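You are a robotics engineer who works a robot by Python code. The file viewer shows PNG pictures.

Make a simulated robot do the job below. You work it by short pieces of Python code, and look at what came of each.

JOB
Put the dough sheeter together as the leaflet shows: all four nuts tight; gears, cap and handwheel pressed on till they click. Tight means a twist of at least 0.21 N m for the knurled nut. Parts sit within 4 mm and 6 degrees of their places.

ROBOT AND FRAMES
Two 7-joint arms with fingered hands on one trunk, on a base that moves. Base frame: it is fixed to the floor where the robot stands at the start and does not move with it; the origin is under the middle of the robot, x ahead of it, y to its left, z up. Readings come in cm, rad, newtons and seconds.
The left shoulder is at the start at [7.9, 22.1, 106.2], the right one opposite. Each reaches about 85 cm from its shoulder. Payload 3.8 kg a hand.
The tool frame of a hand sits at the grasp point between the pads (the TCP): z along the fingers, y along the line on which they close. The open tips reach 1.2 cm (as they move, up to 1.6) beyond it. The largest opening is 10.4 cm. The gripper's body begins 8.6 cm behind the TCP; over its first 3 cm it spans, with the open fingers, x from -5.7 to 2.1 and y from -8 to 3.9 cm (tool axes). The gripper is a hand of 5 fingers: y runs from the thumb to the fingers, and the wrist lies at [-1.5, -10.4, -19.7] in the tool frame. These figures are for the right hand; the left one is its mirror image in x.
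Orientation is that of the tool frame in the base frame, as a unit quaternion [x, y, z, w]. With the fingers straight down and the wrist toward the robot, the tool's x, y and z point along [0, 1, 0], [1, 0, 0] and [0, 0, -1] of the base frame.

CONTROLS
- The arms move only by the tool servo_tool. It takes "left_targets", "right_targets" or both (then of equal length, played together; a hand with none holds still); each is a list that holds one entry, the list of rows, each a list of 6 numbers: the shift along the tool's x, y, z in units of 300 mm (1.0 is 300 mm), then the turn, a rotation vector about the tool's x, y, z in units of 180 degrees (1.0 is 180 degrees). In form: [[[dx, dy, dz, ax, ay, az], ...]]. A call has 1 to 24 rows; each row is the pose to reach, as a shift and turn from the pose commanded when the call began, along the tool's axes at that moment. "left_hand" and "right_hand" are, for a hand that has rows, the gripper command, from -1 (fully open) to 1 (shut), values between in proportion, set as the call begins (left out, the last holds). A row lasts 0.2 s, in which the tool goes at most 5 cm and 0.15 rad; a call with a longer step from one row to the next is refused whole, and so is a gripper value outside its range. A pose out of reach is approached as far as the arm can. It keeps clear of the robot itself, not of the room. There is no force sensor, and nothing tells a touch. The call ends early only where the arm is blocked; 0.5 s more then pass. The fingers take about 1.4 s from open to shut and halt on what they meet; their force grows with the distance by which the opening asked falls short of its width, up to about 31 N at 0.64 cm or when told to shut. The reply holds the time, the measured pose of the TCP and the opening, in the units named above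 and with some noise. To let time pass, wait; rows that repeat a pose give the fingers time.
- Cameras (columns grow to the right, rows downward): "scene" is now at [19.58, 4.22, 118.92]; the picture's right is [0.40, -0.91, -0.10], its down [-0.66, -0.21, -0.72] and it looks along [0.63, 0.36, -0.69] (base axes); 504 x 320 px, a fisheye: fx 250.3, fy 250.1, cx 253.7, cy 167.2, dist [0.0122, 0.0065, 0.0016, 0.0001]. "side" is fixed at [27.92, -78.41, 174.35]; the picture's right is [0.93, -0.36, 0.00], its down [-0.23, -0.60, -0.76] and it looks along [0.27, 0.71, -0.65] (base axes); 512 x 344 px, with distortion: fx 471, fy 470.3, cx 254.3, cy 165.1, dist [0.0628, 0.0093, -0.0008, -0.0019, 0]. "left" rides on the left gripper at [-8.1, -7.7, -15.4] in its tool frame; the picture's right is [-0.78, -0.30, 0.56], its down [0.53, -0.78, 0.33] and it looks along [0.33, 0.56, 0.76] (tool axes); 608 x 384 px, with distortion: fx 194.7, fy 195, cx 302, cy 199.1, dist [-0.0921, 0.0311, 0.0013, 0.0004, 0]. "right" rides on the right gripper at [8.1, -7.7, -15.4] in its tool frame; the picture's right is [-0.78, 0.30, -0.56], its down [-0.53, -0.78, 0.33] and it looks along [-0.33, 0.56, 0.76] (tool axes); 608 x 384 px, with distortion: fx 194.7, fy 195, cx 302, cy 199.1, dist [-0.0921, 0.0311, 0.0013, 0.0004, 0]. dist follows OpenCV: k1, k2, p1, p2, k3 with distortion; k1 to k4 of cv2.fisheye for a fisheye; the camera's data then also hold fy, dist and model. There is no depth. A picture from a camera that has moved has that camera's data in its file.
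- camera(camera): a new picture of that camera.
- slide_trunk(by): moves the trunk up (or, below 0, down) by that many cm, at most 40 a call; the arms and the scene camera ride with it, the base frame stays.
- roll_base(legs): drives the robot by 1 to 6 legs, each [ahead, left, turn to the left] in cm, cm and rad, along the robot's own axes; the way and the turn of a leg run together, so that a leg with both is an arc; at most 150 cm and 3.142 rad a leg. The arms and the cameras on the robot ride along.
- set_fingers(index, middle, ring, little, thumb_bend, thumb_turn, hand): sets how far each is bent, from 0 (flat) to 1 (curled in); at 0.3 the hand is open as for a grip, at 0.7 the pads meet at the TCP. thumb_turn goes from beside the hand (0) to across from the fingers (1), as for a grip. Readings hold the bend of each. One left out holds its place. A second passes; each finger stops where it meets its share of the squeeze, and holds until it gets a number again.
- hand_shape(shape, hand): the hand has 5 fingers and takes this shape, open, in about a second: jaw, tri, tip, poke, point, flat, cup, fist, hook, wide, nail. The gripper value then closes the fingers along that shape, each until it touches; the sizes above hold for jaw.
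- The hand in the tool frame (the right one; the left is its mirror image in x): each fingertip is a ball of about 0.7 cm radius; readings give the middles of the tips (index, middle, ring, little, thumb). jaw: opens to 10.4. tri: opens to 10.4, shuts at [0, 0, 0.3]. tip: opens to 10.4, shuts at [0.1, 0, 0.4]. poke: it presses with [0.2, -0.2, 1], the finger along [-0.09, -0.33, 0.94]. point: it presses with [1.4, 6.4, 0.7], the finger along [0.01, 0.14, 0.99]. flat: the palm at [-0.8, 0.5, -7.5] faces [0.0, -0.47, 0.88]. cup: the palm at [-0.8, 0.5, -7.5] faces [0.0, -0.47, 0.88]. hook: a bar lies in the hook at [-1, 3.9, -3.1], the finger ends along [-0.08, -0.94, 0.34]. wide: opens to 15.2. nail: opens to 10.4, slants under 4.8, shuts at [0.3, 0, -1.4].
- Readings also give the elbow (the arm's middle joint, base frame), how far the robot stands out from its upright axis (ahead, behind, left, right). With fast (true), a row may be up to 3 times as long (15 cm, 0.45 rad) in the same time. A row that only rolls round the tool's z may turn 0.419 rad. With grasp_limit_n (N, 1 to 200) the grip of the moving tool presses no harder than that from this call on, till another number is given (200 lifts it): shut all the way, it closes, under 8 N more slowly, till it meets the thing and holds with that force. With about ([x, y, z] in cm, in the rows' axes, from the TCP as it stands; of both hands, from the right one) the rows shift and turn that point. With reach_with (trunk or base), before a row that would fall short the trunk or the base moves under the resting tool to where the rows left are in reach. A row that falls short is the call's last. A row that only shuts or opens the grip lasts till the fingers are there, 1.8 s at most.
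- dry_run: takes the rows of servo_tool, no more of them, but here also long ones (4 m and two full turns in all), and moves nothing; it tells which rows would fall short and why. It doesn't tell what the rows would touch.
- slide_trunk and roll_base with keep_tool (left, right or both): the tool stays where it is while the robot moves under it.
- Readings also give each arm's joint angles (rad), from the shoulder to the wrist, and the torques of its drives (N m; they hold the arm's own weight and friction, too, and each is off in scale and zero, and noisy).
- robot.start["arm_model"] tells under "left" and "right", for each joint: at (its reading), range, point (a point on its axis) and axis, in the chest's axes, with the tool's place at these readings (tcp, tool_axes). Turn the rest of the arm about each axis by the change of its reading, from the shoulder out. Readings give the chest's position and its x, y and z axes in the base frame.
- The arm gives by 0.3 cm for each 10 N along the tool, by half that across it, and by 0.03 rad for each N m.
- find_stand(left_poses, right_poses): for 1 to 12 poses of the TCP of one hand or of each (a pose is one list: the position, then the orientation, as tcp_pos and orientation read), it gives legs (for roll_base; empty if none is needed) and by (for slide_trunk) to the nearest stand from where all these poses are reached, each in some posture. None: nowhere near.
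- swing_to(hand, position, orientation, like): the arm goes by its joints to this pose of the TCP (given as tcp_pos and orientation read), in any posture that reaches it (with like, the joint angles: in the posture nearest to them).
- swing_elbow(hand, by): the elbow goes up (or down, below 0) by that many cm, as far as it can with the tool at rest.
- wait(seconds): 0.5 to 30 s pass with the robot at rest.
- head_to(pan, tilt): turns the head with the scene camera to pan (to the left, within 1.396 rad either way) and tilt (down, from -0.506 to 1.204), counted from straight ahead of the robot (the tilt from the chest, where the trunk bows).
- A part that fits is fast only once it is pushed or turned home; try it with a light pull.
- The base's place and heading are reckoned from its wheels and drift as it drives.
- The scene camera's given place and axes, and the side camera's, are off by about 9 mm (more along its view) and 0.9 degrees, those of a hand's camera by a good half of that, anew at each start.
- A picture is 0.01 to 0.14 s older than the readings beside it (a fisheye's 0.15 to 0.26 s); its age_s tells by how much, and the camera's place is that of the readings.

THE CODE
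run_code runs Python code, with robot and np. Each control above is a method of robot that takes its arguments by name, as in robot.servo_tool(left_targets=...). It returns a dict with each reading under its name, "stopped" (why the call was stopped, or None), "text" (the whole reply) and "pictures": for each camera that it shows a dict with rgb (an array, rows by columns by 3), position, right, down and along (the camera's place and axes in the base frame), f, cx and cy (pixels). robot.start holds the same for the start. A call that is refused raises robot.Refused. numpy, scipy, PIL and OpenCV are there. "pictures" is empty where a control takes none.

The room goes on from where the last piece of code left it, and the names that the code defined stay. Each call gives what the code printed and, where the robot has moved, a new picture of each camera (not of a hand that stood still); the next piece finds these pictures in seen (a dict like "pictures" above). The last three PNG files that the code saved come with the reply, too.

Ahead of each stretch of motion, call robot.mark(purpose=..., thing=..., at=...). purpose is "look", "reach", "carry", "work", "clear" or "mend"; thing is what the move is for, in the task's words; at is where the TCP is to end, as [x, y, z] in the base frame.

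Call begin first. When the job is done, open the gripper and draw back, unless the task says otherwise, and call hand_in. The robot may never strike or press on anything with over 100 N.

Request:
begin()

```text
The code runs in /workdir/runs/start0.
t: 0.0
left_tcp_pos: [47.72, 29.01, 111.22]
left_orientation: [0.708, 0.707, 0.001, -0.001]
left_gripper_width: 10.38
left_shape: jaw
left_bend: [0.3, 0.3, 0.3, 0.3, 0.3, 0.97]
left_fingertips: [[-0.6, 5.77, 0.22], [1.07, 5.84, 0.3], [2.85, 6.0, 0.03], [4.29, 5.71, -1.9], [0.01, -5.92, 0.22]]
left_joint angles: [1.585, 1.014, -0.452, 1.967, 1.276, -2.011, 0.641]
left_joint torques: [10.5, 1.46, 4.73, -0.76, -0.42, 0.57, -0.1]
left_elbow: [24.54, 45.93, 105.05]
right_tcp_pos: [53.51, -18.65, 108.41]
right_orientation: [0.707, 0.707, 0.0, 0.0]
right_gripper_width: 10.36
right_shape: jaw
right_bend: [0.3, 0.3, 0.3, 0.3, 0.3, 0.97]
right_fingertips: [[0.54, 5.79, 0.33], [-1.09, 5.92, 0.4], [-2.77, 5.95, 0.03], [-4.25, 5.73, -1.94], [-0.03, -5.94, 0.18]]
right_joint angles: [1.81, 0.831, -0.888, 1.878, -1.936, 1.843, -2.293]
right_joint torques: [15.49, 0.39, 8.37, -1.14, -0.42, -0.62, -0.06]
right_elbow: [29.4, -42.11, 108.01]
trunk travel left (down, up): [-15.0, 30.6]
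robot x, y, heading: [-0.06, 0.32, 0.002]
stands out: [61.2, 31.9, 54.2, 50.0]
chest position: [4.03, 0.07, 107.21]
chest axes: [[0.97, 0.0, -0.243], [0.0, 1.0, 0.0], [0.243, 0.0, 0.97]]
head pan, tilt: [0.429, 0.538]
at 0 s; pictures: scene, right, left, side
```

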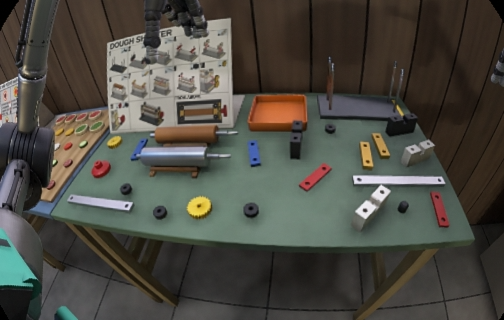

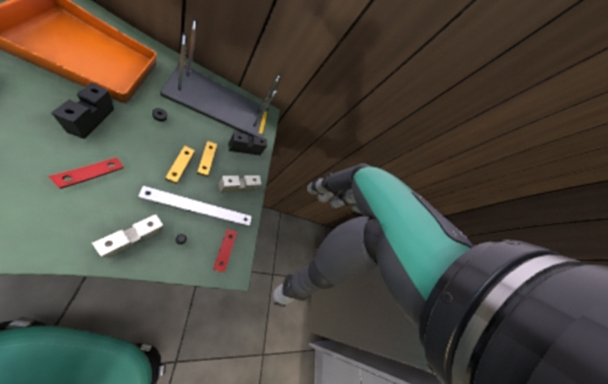

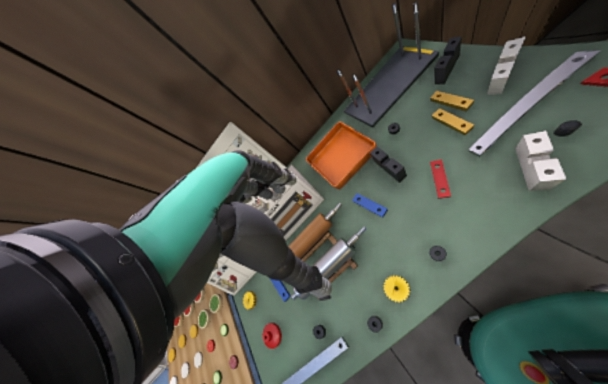

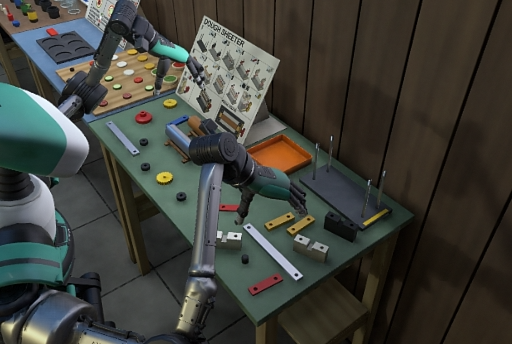

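```python
import cv2, os, json
from PIL import Image
print(os.getcwd(), os.listdir('.'))
print(robot.start.keys())
P=robot.start['pictures']
for k,v in P.items():
    print(k,{a:(b if a!='rgb' else b.shape) for a,b in v.items()})
print(robot.start['arm_model'])
def up(p,name,box=None,s=3):
    im=p['rgb'] if isinstance(p,dict) else p
    if box: im=im[box[1]:box[3],box[0]:box[2]]
    Image.fromarray(cv2.resize(np.ascontiguousarray(im),None,fx=s,fy=s,interpolation=cv2.INTER_CUBIC)).save(name)
up(P['scene'],'a.png',s=3)
up(P['scene'],'b.png',(95,10,245,140),8)
up(P['side'],'c.png',s=3)
```

```text
/workdir/runs/start0 ['now.json', '.link', '.new', '.mark', '.shown', 'printed.txt', 'pics']
dict_keys(['stopped', 'text', 't', 'left_tcp_pos', 'left_orientation', 'left_gripper_width', 'left_shape', 'left_bend', 'left_fingertips', 'left_joint angles', 'left_joint torques', 'left_elbow', 'right_tcp_pos', 'right_orientation', 'right_gripper_width', 'right_shape', 'right_bend', 'right_fingertips', 'right_joint angles', 'right_joint torques', 'right_elbow', 'trunk travel left (down, up)', 'robot x, y, heading', 'stands out', 'chest position', 'chest axes', 'head pan, tilt', 'pictures', 'arm_model'])
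scene {'position': array([ 19.58,   4.22, 118.92]), 'right': array([ 0.4041, -0.9091, -0.1012]), 'down': array([-0.6608, -0.2136, -0.7195]), 'along': array([ 0.6325,  0.3576, -0.6871]), 'f': 250.3, 'cx': 253.7, 'cy': 167.2, 'fy': 250.1, 'dist': array([0.0122, 0.0065, 0.0016, 0.0001]), 'model': 'fisheye', 'age_s': 0.176, 'rgb': (320, 504, 3)}
right {'position': array([ 46.06, -10.36, 123.79]), 'right': array([ 0.2961, -0.7772,  0.5553]), 'down': array([-0.778 , -0.5335, -0.332 ]), 'along': array([ 0.5542, -0.3336, -0.7626]), 'f': 194.7, 'cx': 302.0, 'cy': 199.1, 'fy': 195.0, 'dist': array([-0.0921,  0.0311,  0.0013,  0.0004,  0.    ]), 'model': 'radial', 'age_s': 0.122, 'rgb': (384, 608, 3)}
left {'position': array([ 40.1 ,  21.04, 126.79]), 'right': array([-0.2954, -0.7774, -0.5554]), 'down': array([-0.7779,  0.5332, -0.3325]), 'along': array([ 0.5547,  0.3338, -0.7622]), 'f': 194.7, 'cx': 302.0, 'cy': 199.1, 'fy': 195.0, 'dist': array([-0.0921,  0.0311,  0.0013,  0.0004,  0.    ]), 'model': 'radial', 'age_s': 0.129, 'rgb': (384, 608, 3)}
side {'position': array([ 27.92, -78.41, 174.35]), 'right': array([ 0.9348, -0.3551,  0.    ]), 'down': array([-0.2291, -0.6031, -0.764 ]), 'along': array([ 0.2713,  0.7142, -0.6452]), 'f': 471.0, 'cx': 254.3, 'cy': 165.1, 'fy': 470.3, 'dist': array([ 0.0628,  0.0093, -0.0008, -0.0019,  0.    ]), 'model': 'radial', 'age_s': 0.118, 'rgb': (344, 512, 3)}
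{'left': {'at': [1.58476, 1.01386, -0.45152, 1.96716, 1.27636, -2.0101, 0.64036], 'range': [[-1.15192, 2.96706], [-0.40143, 2.56563], [-2.56563, 2.56563], [0.03491, 2.51327], [-2.86234, 2.86234], [-2.00713, 2.00713], [-3.00197, 3.00197]], 'point': [[3.96, 15.2, 0.02], [3.96, 22.11, 0.02], [8.59, 29.54, 0.09], [20.45, 46.21, 2.92], [23.62, 42.59, 12.7], [26.43, 30.54, 31.26], [30.7, 30.54, 27.8]], 'axis': [[0.0, -1.0, 0.0], [-0.0143, 0.0, 0.9999], [-0.5286, -0.8489, -0.0076], [0.77, -0.4756, -0.4254], [-0.1257, 0.5405, -0.8319], [-0.3753, -0.8021, -0.4645], [-0.7777, -0.0002, 0.6286]], 'slides': [False, False, False, False, False, False, False], 'tcp': [41.35, 29.04, 14.66], 'tool_axes': [[-0.0004, 1.0, -0.0003], [0.9701, 0.0005, 0.2428], [0.2428, -0.0002, -0.9701]]}, 'right': {'at': [1.80973, 0.8313, -0.8889, 1.87745, -1.93522, 1.84359, -2.29389], 'range': [[-1.15192, 2.96706], [-0.40143, 2.56563], [-2.56563, 2.56563], [0.03491, 2.51327], [-2.86234, 2.86234], [-2.00713, 2.00713], [-3.00197, 3.00197]], 'point': [[3.96, -15.21, 0.02], [3.96, -22.11, 0.02], [9.7, -28.59, 1.42], [24.29, -42.14, 6.89], [28.5, -36.18, 14.99], [32.77, -20.08, 29.83], [37.05, -20.08, 26.37]], 'axis': [[0.0, -1.0, 0.0], [0.2369, 0.0, -0.9715], [0.6547, -0.7388, 0.1596], [-0.6364, -0.4248, 0.6439], [0.1912, 0.7218, 0.6652], [-0.4714, 0.662, -0.5828], [0.7775, 0.0001, -0.6288]], 'slides': [False, False, False, False, False, False, False], 'tcp': [47.69, -18.58, 13.23], 'tool_axes': [[0.0001, 1.0, 0.0003], [0.9701, -0.0002, 0.2425], [0.2425, 0.0003, -0.9701]]}}
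at 0 s; pictures: a.png, b.png, c.png
```

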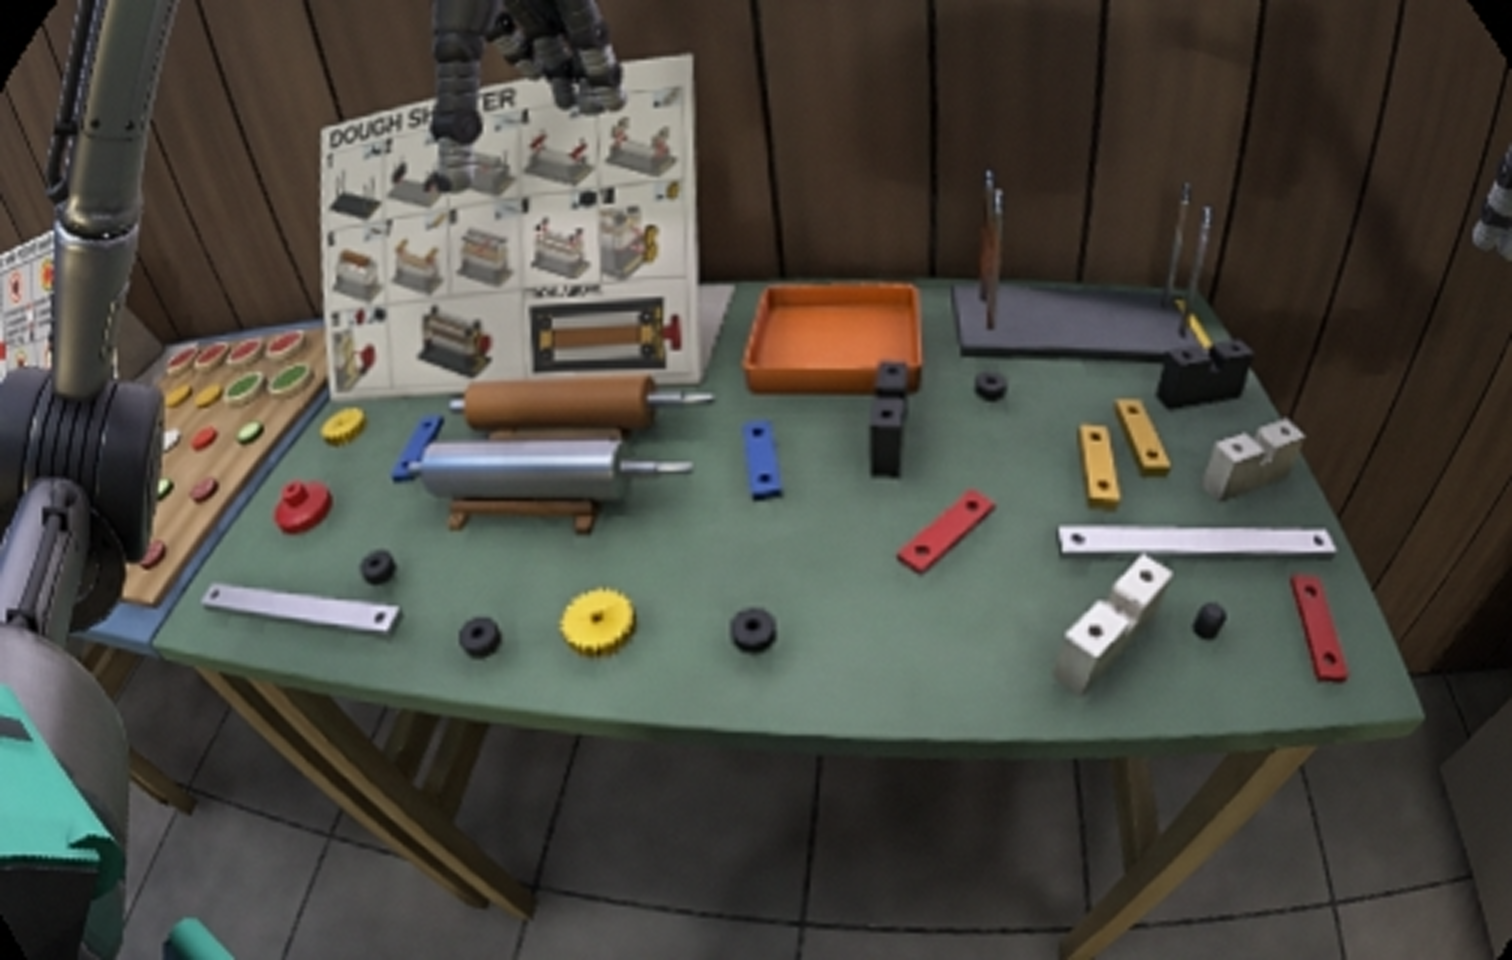

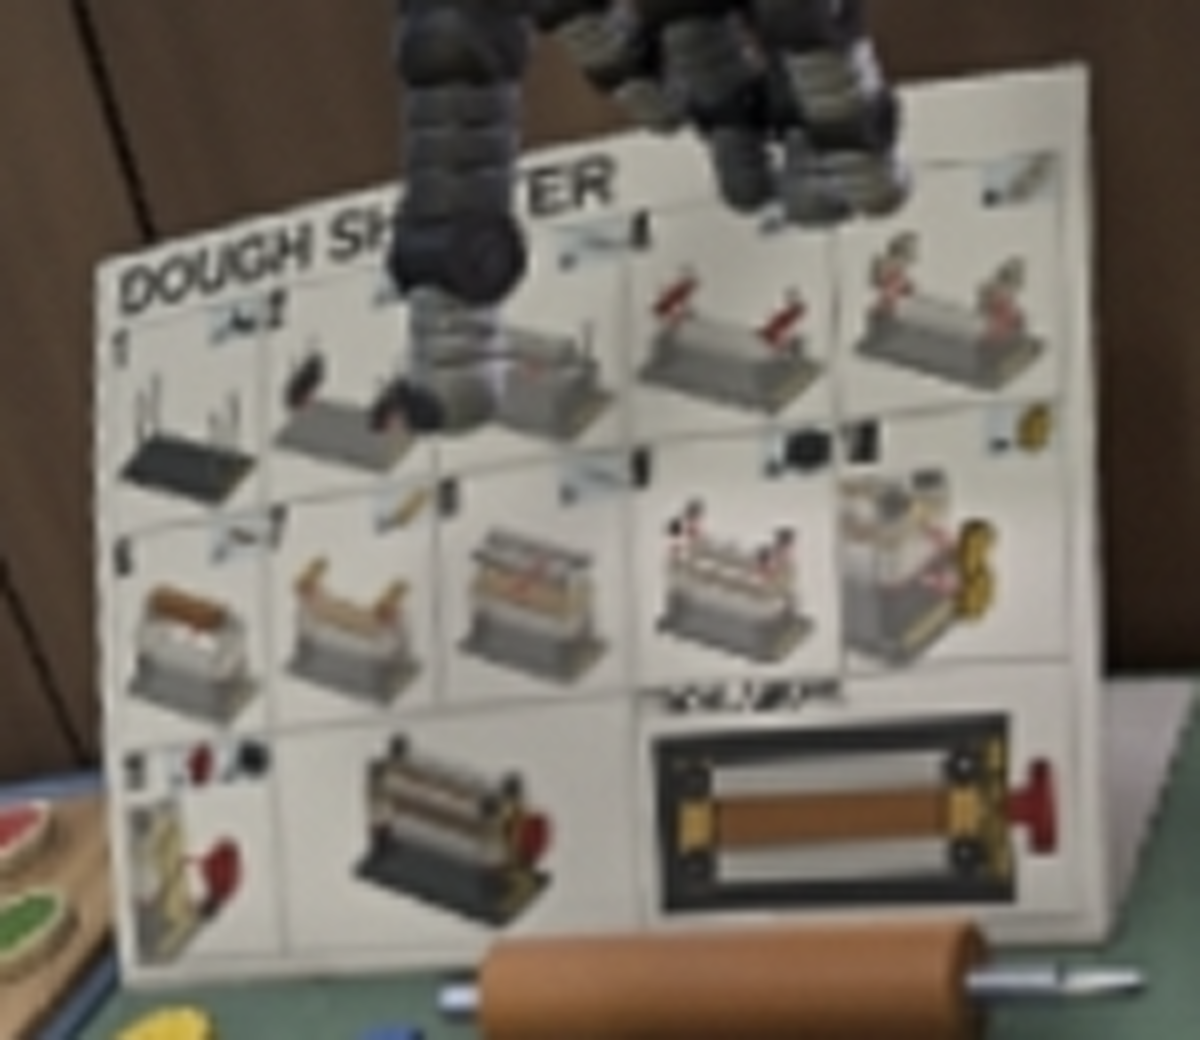

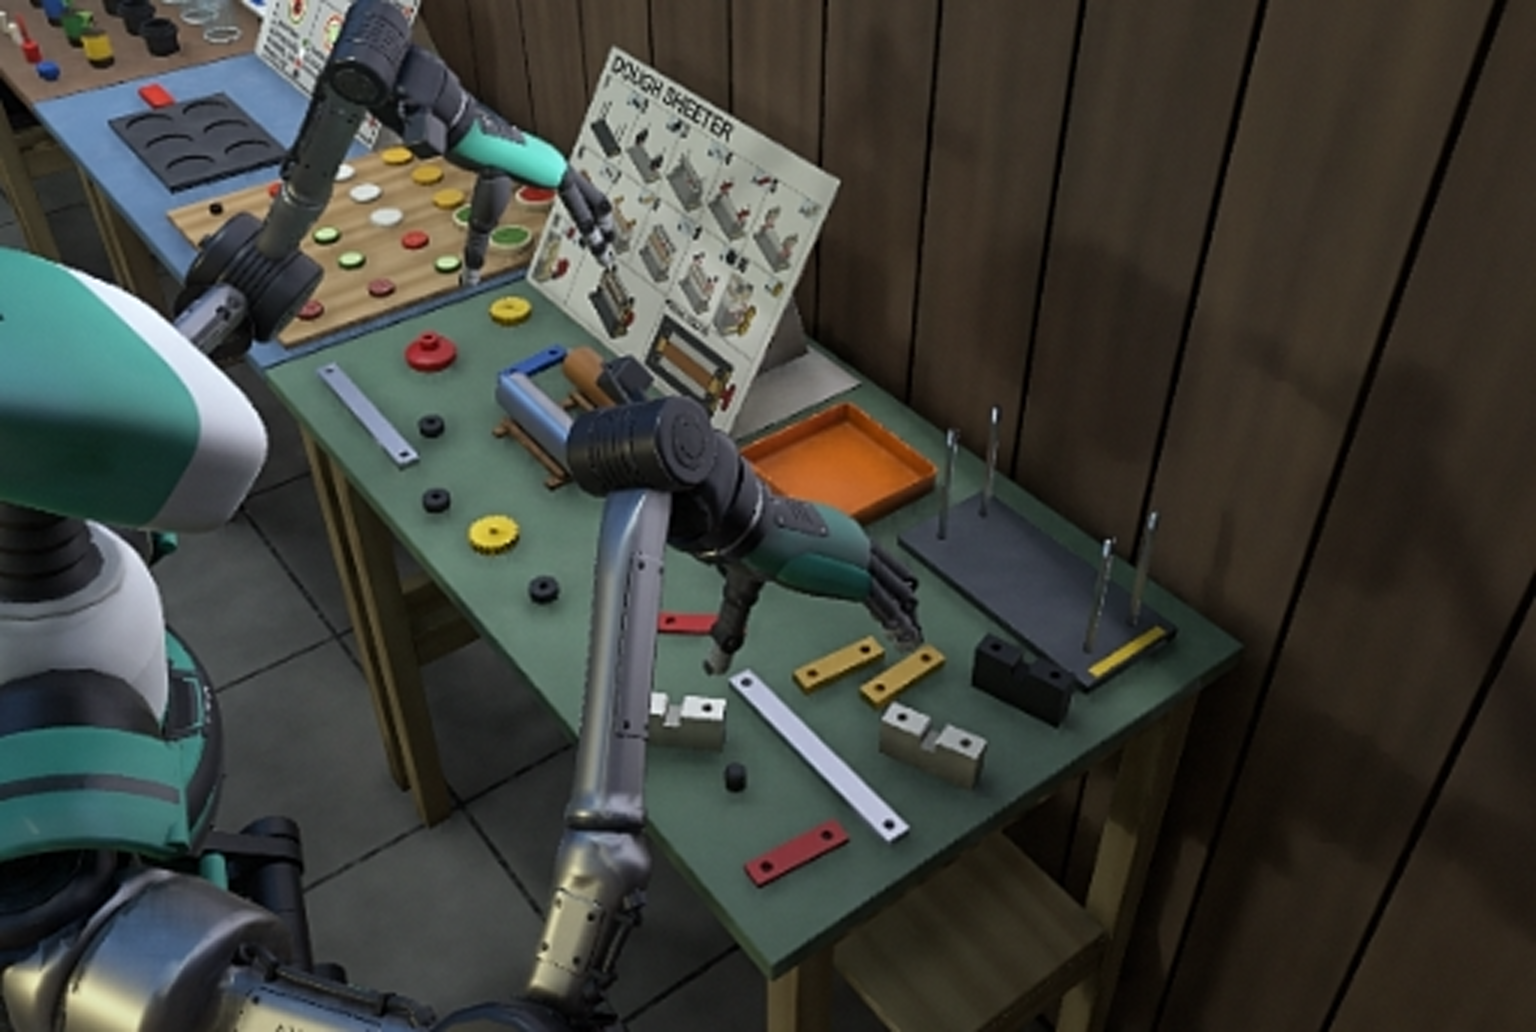

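```python
from scipy.spatial.transform import Rotation as Rot
from scipy.optimize import least_squares
import pickle, time
np.set_printoptions(precision=3,suppress=True,linewidth=150)
def snap(cam,n=6):
    ims=[];ps=[]
    for i in range(n):
        r=robot.camera(camera=cam)
        p=r['pictures'][cam]; ims.append(p['rgb'].astype(np.float32)); ps.append(p)
    q=dict(p); q['f32']=np.mean(ims,0); q['rgb']=np.clip(q['f32']+.5,0,255).astype(np.uint8)
    q['position']=np.mean([x['position'] for x in ps],0)
    for a in ('right','down','along'): q[a]=np.mean([x[a] for x in ps],0)
    q['cam']=cam; q['r']={k:v for k,v in r.items() if k!='pictures'}
    q['sd']=float(np.std(ims,0).mean()); q['psd']=np.std([x['position'] for x in ps],0)
    return q
S0={c:snap(c,10) for c in ('scene','side','left','right')}
for c,q in S0.items(): print(c,q['sd'],q['psd'],q['position'])
print(S0['scene']['r'])
up(S0['scene'],'a.png',(95,10,245,140),8)
up(S0['side'],'b.png',(165,5,295,155),8)
up(S0['left'],'c.png',s=2.6)
```

```text
scene 0.7058967351913452 [0. 0. 0.] [ 19.58   4.22 118.92]
side 0.7041100859642029 [0. 0. 0.] [ 27.92 -78.41 174.35]
left 4.239438056945801 [0. 0. 0.] [ 40.1   21.04 126.79]
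right 4.597781181335449 [0. 0. 0.] [ 46.06 -10.36 123.79]
{'stopped': None, 'text': 'taken', 'taken': ''}
at 0 s; pictures: a.png, b.png, c.png
```

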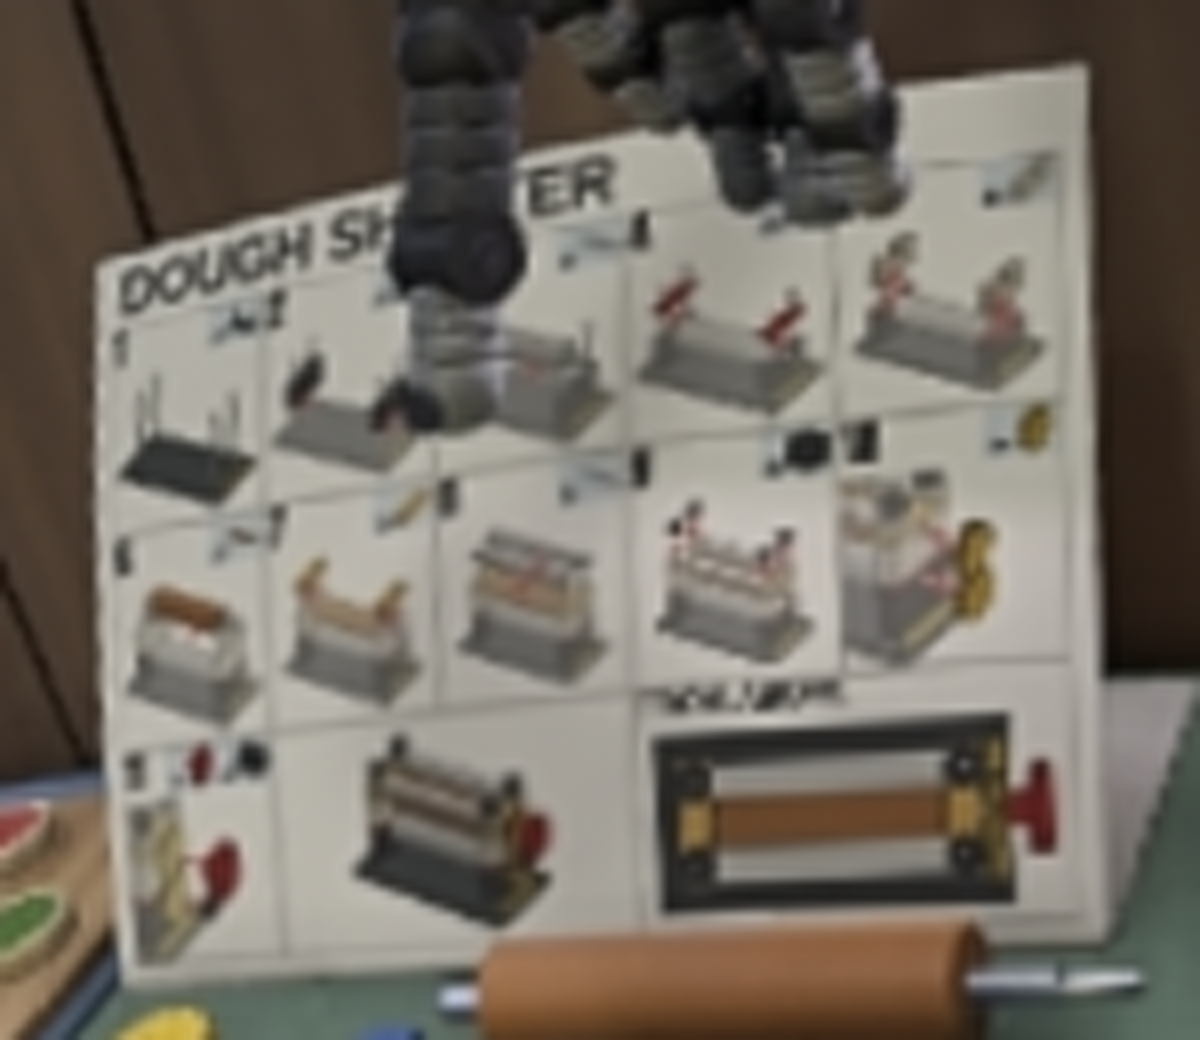

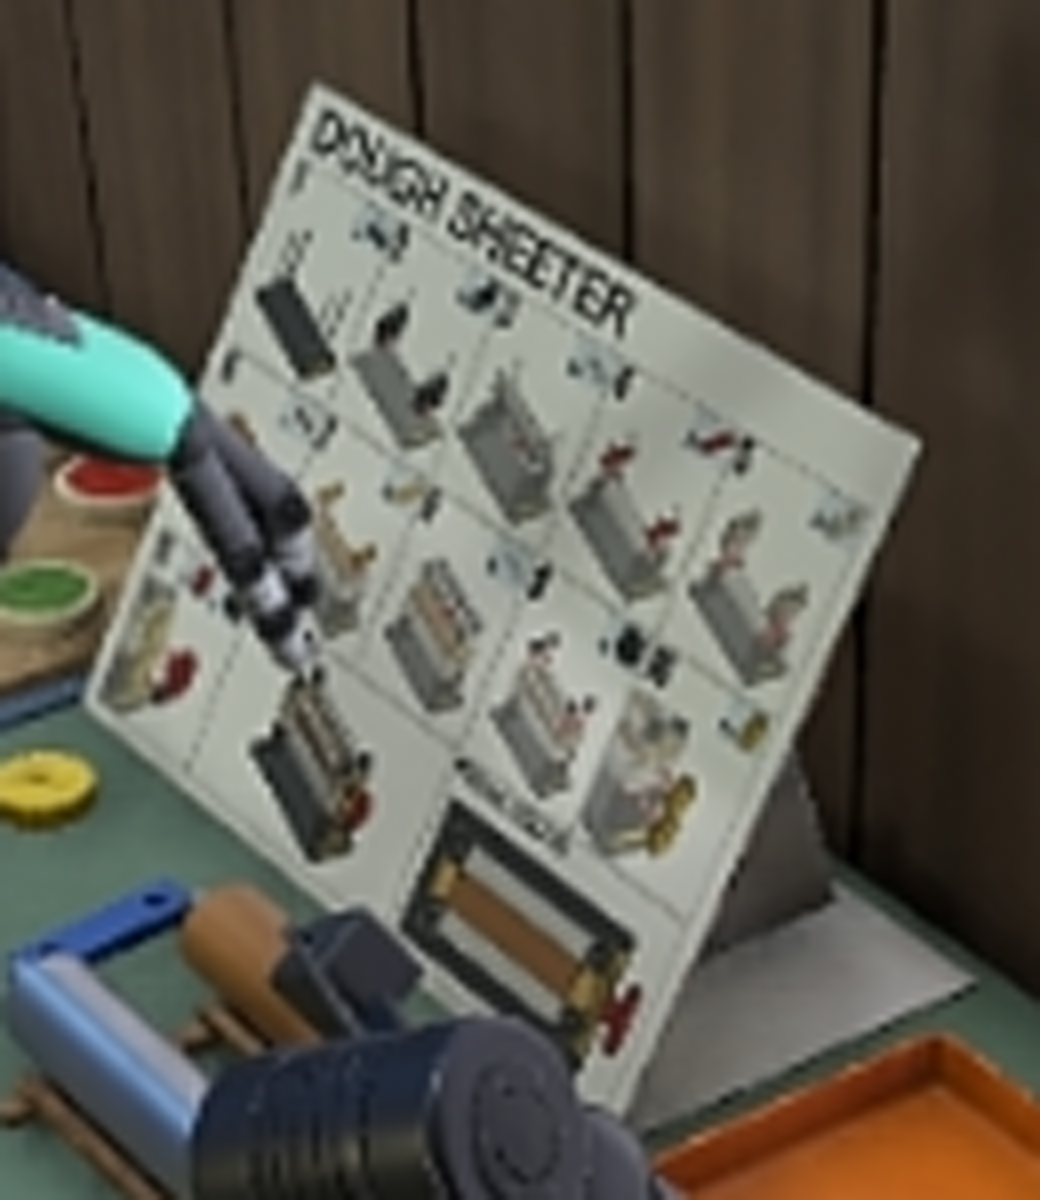

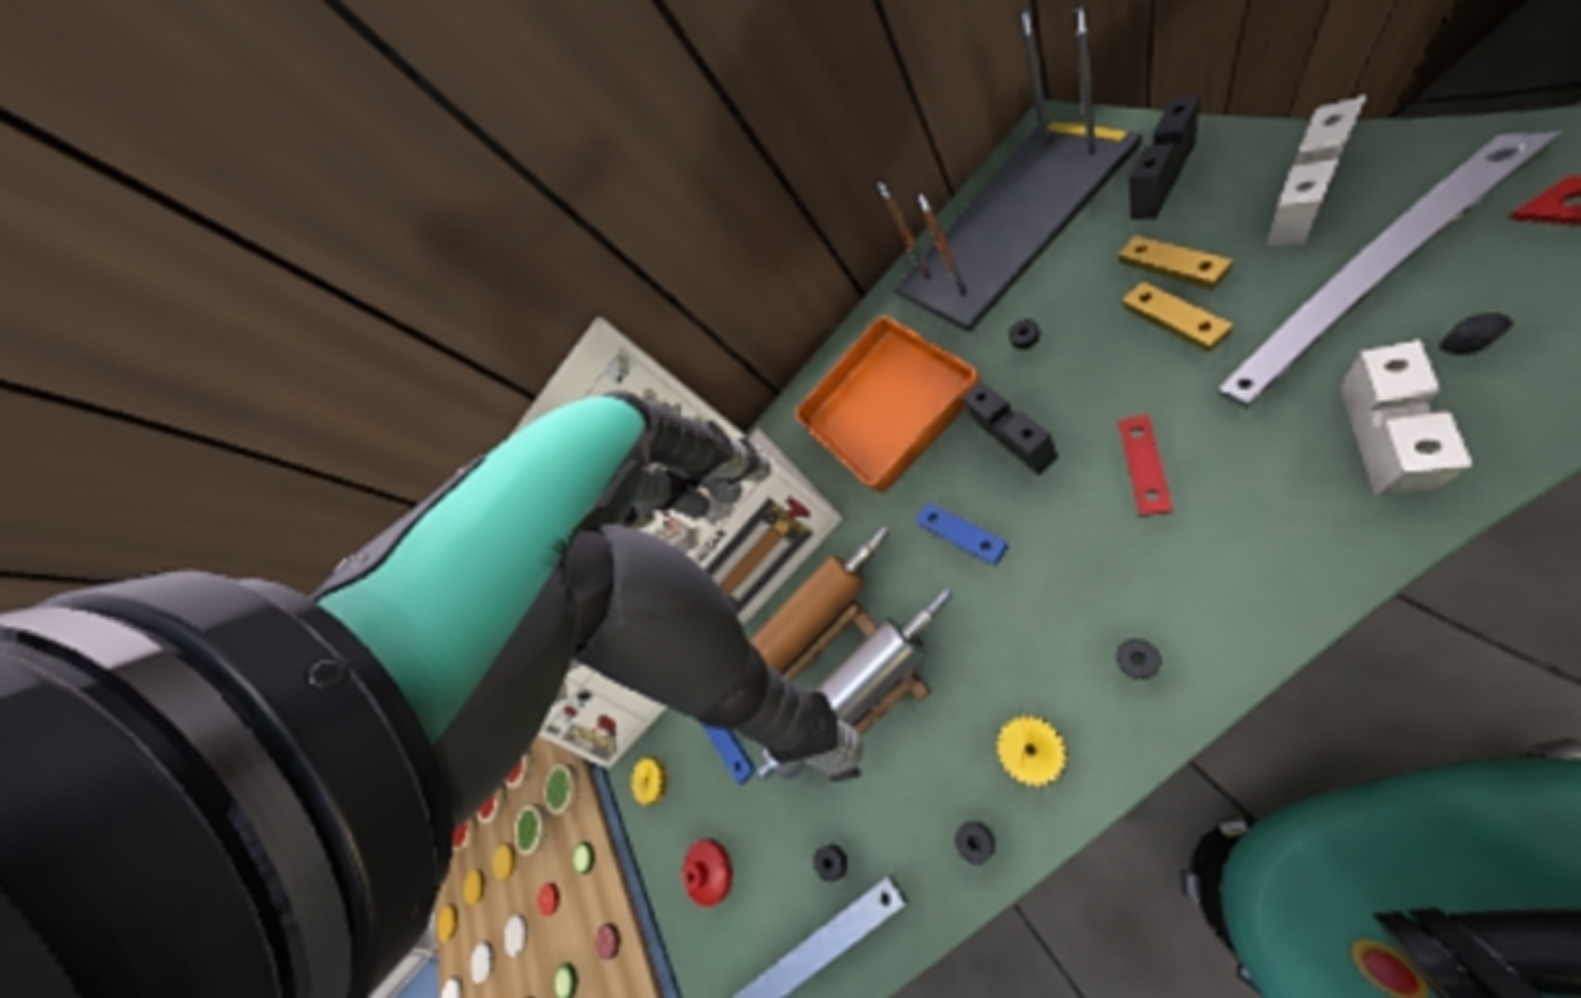

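```python
def Rof(p):
    R=np.array([p['right'],p['down'],p['along']],float).T
    U,_,Vt=np.linalg.svd(R); return U@Vt
def proj(p,X):
    X=np.atleast_2d(np.array(X,float)); R=Rof(p); Xc=(X-p['position'])@R
    d=p['dist']
    if p['model']=='fisheye':
        r=np.hypot(Xc[:,0],Xc[:,1]); th=np.arctan2(r,Xc[:,2])
        td=th*(1+d[0]*th**2+d[1]*th**4+d[2]*th**6+d[3]*th**8)
        x=td*Xc[:,0]/np.maximum(r,1e-9); y=td*Xc[:,1]/np.maximum(r,1e-9)
    else:
        a=Xc[:,0]/Xc[:,2]; b=Xc[:,1]/Xc[:,2]; r2=a*a+b*b
        k=1+d[0]*r2+d[1]*r2**2+d[4]*r2**3
        x=a*k+2*d[2]*a*b+d[3]*(r2+2*a*a); y=b*k+d[2]*(r2+2*b*b)+2*d[3]*a*b
    return np.stack([p['f']*x+p['cx'],p['fy']*y+p['cy']],1)
def ray(p,uv):
    uv=np.atleast_2d(np.array(uv,float)); d=p['dist']
    x=(uv[:,0]-p['cx'])/p['f']; y=(uv[:,1]-p['cy'])/p['fy']
    if p['model']=='fisheye':
        td=np.hypot(x,y); th=td.copy()
        for i in range(20): th=td/(1+d[0]*th**2+d[1]*th**4+d[2]*th**6+d[3]*th**8)
        s=np.sin(th)/np.maximum(td,1e-9); v=np.stack([x*s,y*s,np.cos(th)],1)
    else:
        a=x.copy(); b=y.copy()
        for i in range(60):
            r2=a*a+b*b; k=1+d[0]*r2+d[1]*r2**2+d[4]*r2**3
            a2=(x-2*d[2]*a*b-d[3]*(r2+2*a*a))/k; b2=(y-d[2]*(r2+2*b*b)-2*d[3]*a*b)/k
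            a=.5*a+.5*a2; b=.5*b+.5*b2
        v=np.stack([a,b,np.ones_like(a)],1); v/=np.linalg.norm(v,axis=1)[:,None]
    return v@Rof(p).T
def onz(p,uv,z):
    v=ray(p,uv); return p['position']+v*((z-p['position'][2])/v[:,2])[:,None]
def tri(obs):
    A=np.zeros((3,3)); b=np.zeros(3)
    for p,uv in obs:
        v=ray(p,uv)[0]; M=np.eye(3)-np.outer(v,v); A+=M; b+=M@p['position']
    X=np.linalg.solve(A,b); return X,[np.round(proj(p,X)[0]-uv,1).tolist() for p,uv in obs]
from PIL import ImageDraw
def zoom(p,name,box=None,s=6,pts=None,lines=None,step=10,gain=1.0,gamma=1.0):
    im=p['f32'] if 'f32' in p else p['rgb'].astype(np.float32)
    H,W=im.shape[:2]
    if box is None: box=(0,0,W,H)
    x0,y0,x1,y1=[int(v) for v in box]; x0=max(x0,0);y0=max(y0,0);x1=min(x1,W);y1=min(y1,H)
    c=cv2.resize(np.ascontiguousarray(im[y0:y1,x0:x1]),None,fx=s,fy=s,interpolation=cv2.INTER_CUBIC)
    c=np.clip(255*(np.clip(c*gain,0,255)/255)**gamma,0,255).astype(np.uint8)
    I=Image.fromarray(c); D=ImageDraw.Draw(I)
    T=lambda u,v:((u-x0+.5)*s-.5,(v-y0+.5)*s-.5)
    for u in range((x0//step+1)*step,x1,step):
        X=T(u,0)[0]; D.line([(X,0),(X,8)],fill=(255,255,0)); D.text((X-8,9),str(u),fill=(255,255,0))
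    for v in range((y0//step+1)*step,y1,step):
        Y=T(0,v)[1]; D.line([(0,Y),(8,Y)],fill=(255,255,0)); D.text((10,Y-5),str(v),fill=(255,255,0))
    if lines is not None:
        for L in lines:
            D.line([T(*q) for q in L],fill=(0,255,255),width=1)
    if pts is not None:
        for q in pts:
            X,Y=T(*q); D.line([(X-4,Y),(X+4,Y)],fill=(255,0,255)); D.line([(X,Y-4),(X,Y+4)],fill=(255,0,255))
    if name: I.save(name)
    return I
zoom(S0['right'],'a.png',(30,10,300,300),5,gamma=.8)
zoom(S0['scene'],'b.png',(230,45,480,255),6,gamma=.8)
zoom(S0['side'],'c.png',(200,120,425,335),6,gamma=.8)
```

```text
at 0 s; pictures: a.png, b.png, c.png
```

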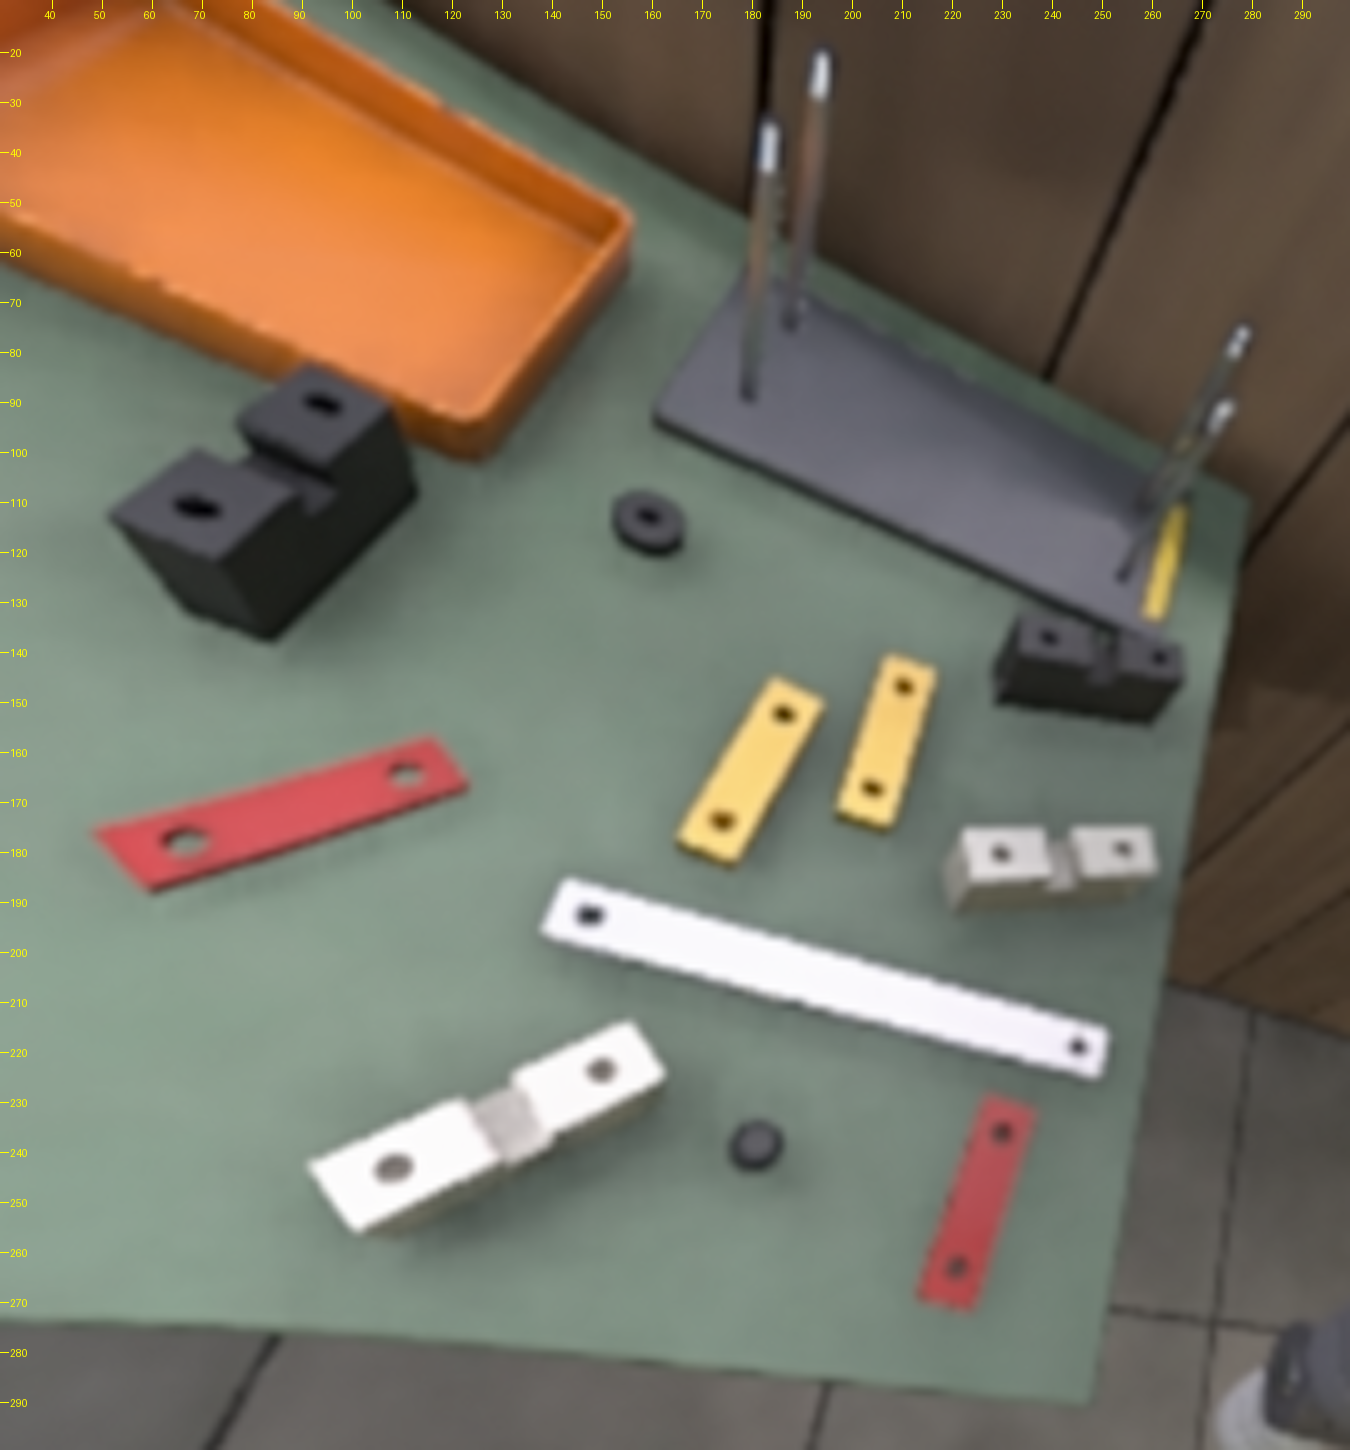

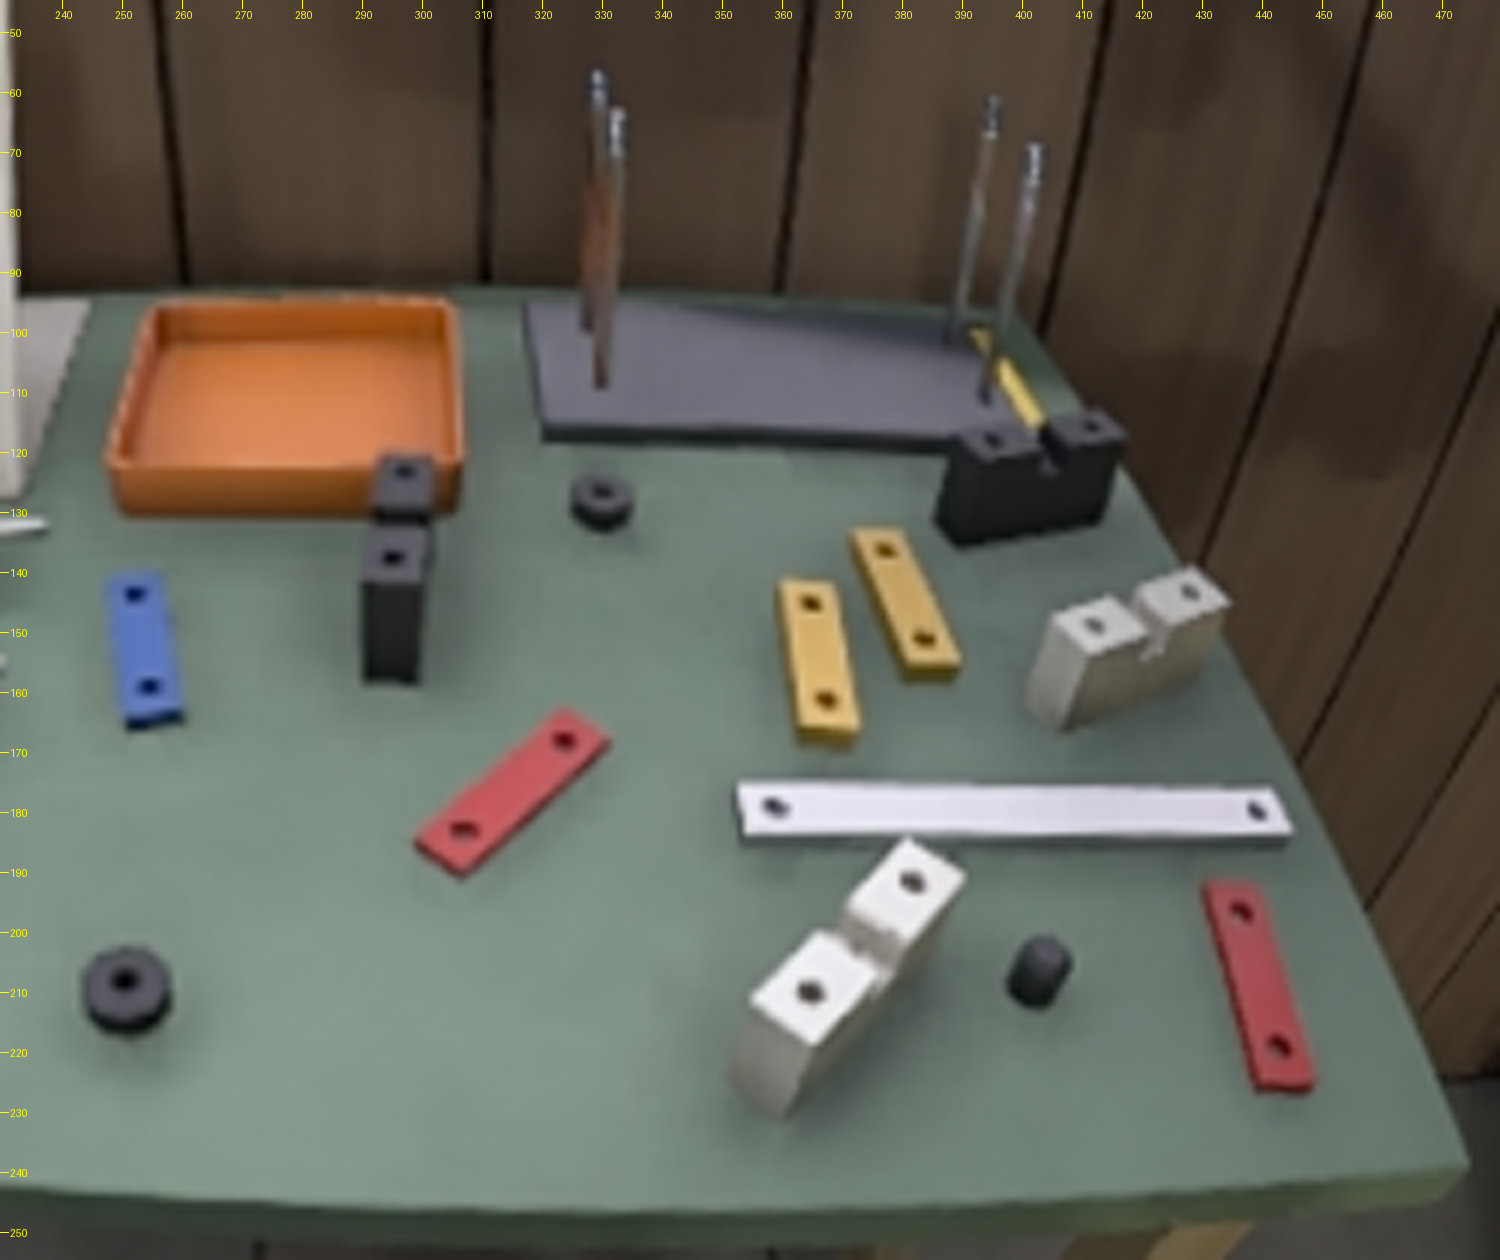

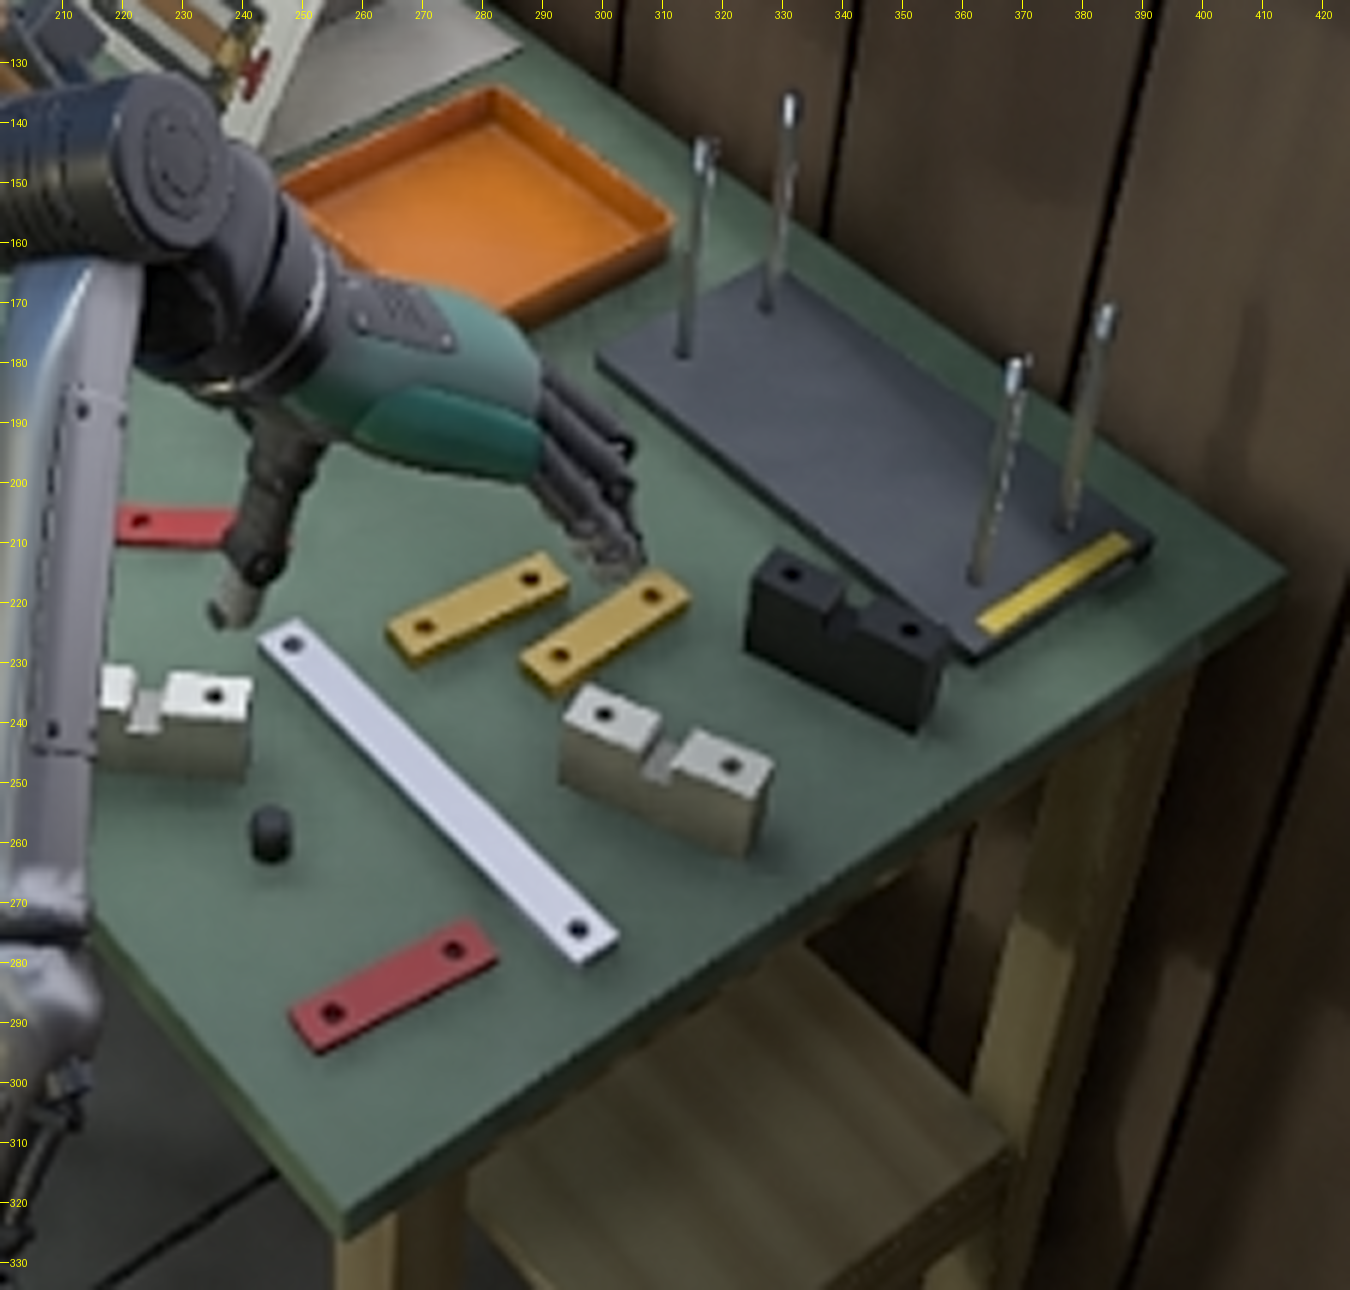

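```python
zoom(S0['left'],'a.png',(320,0,608,280),5,gamma=.8)
zoom(S0['left'],'b.png',(225,180,470,384),6,gamma=.8)
zoom(S0['scene'],'c.png',(45,110,285,235),6,gamma=.8)
```

```text
at 0 s; pictures: a.png, b.png, c.png
```

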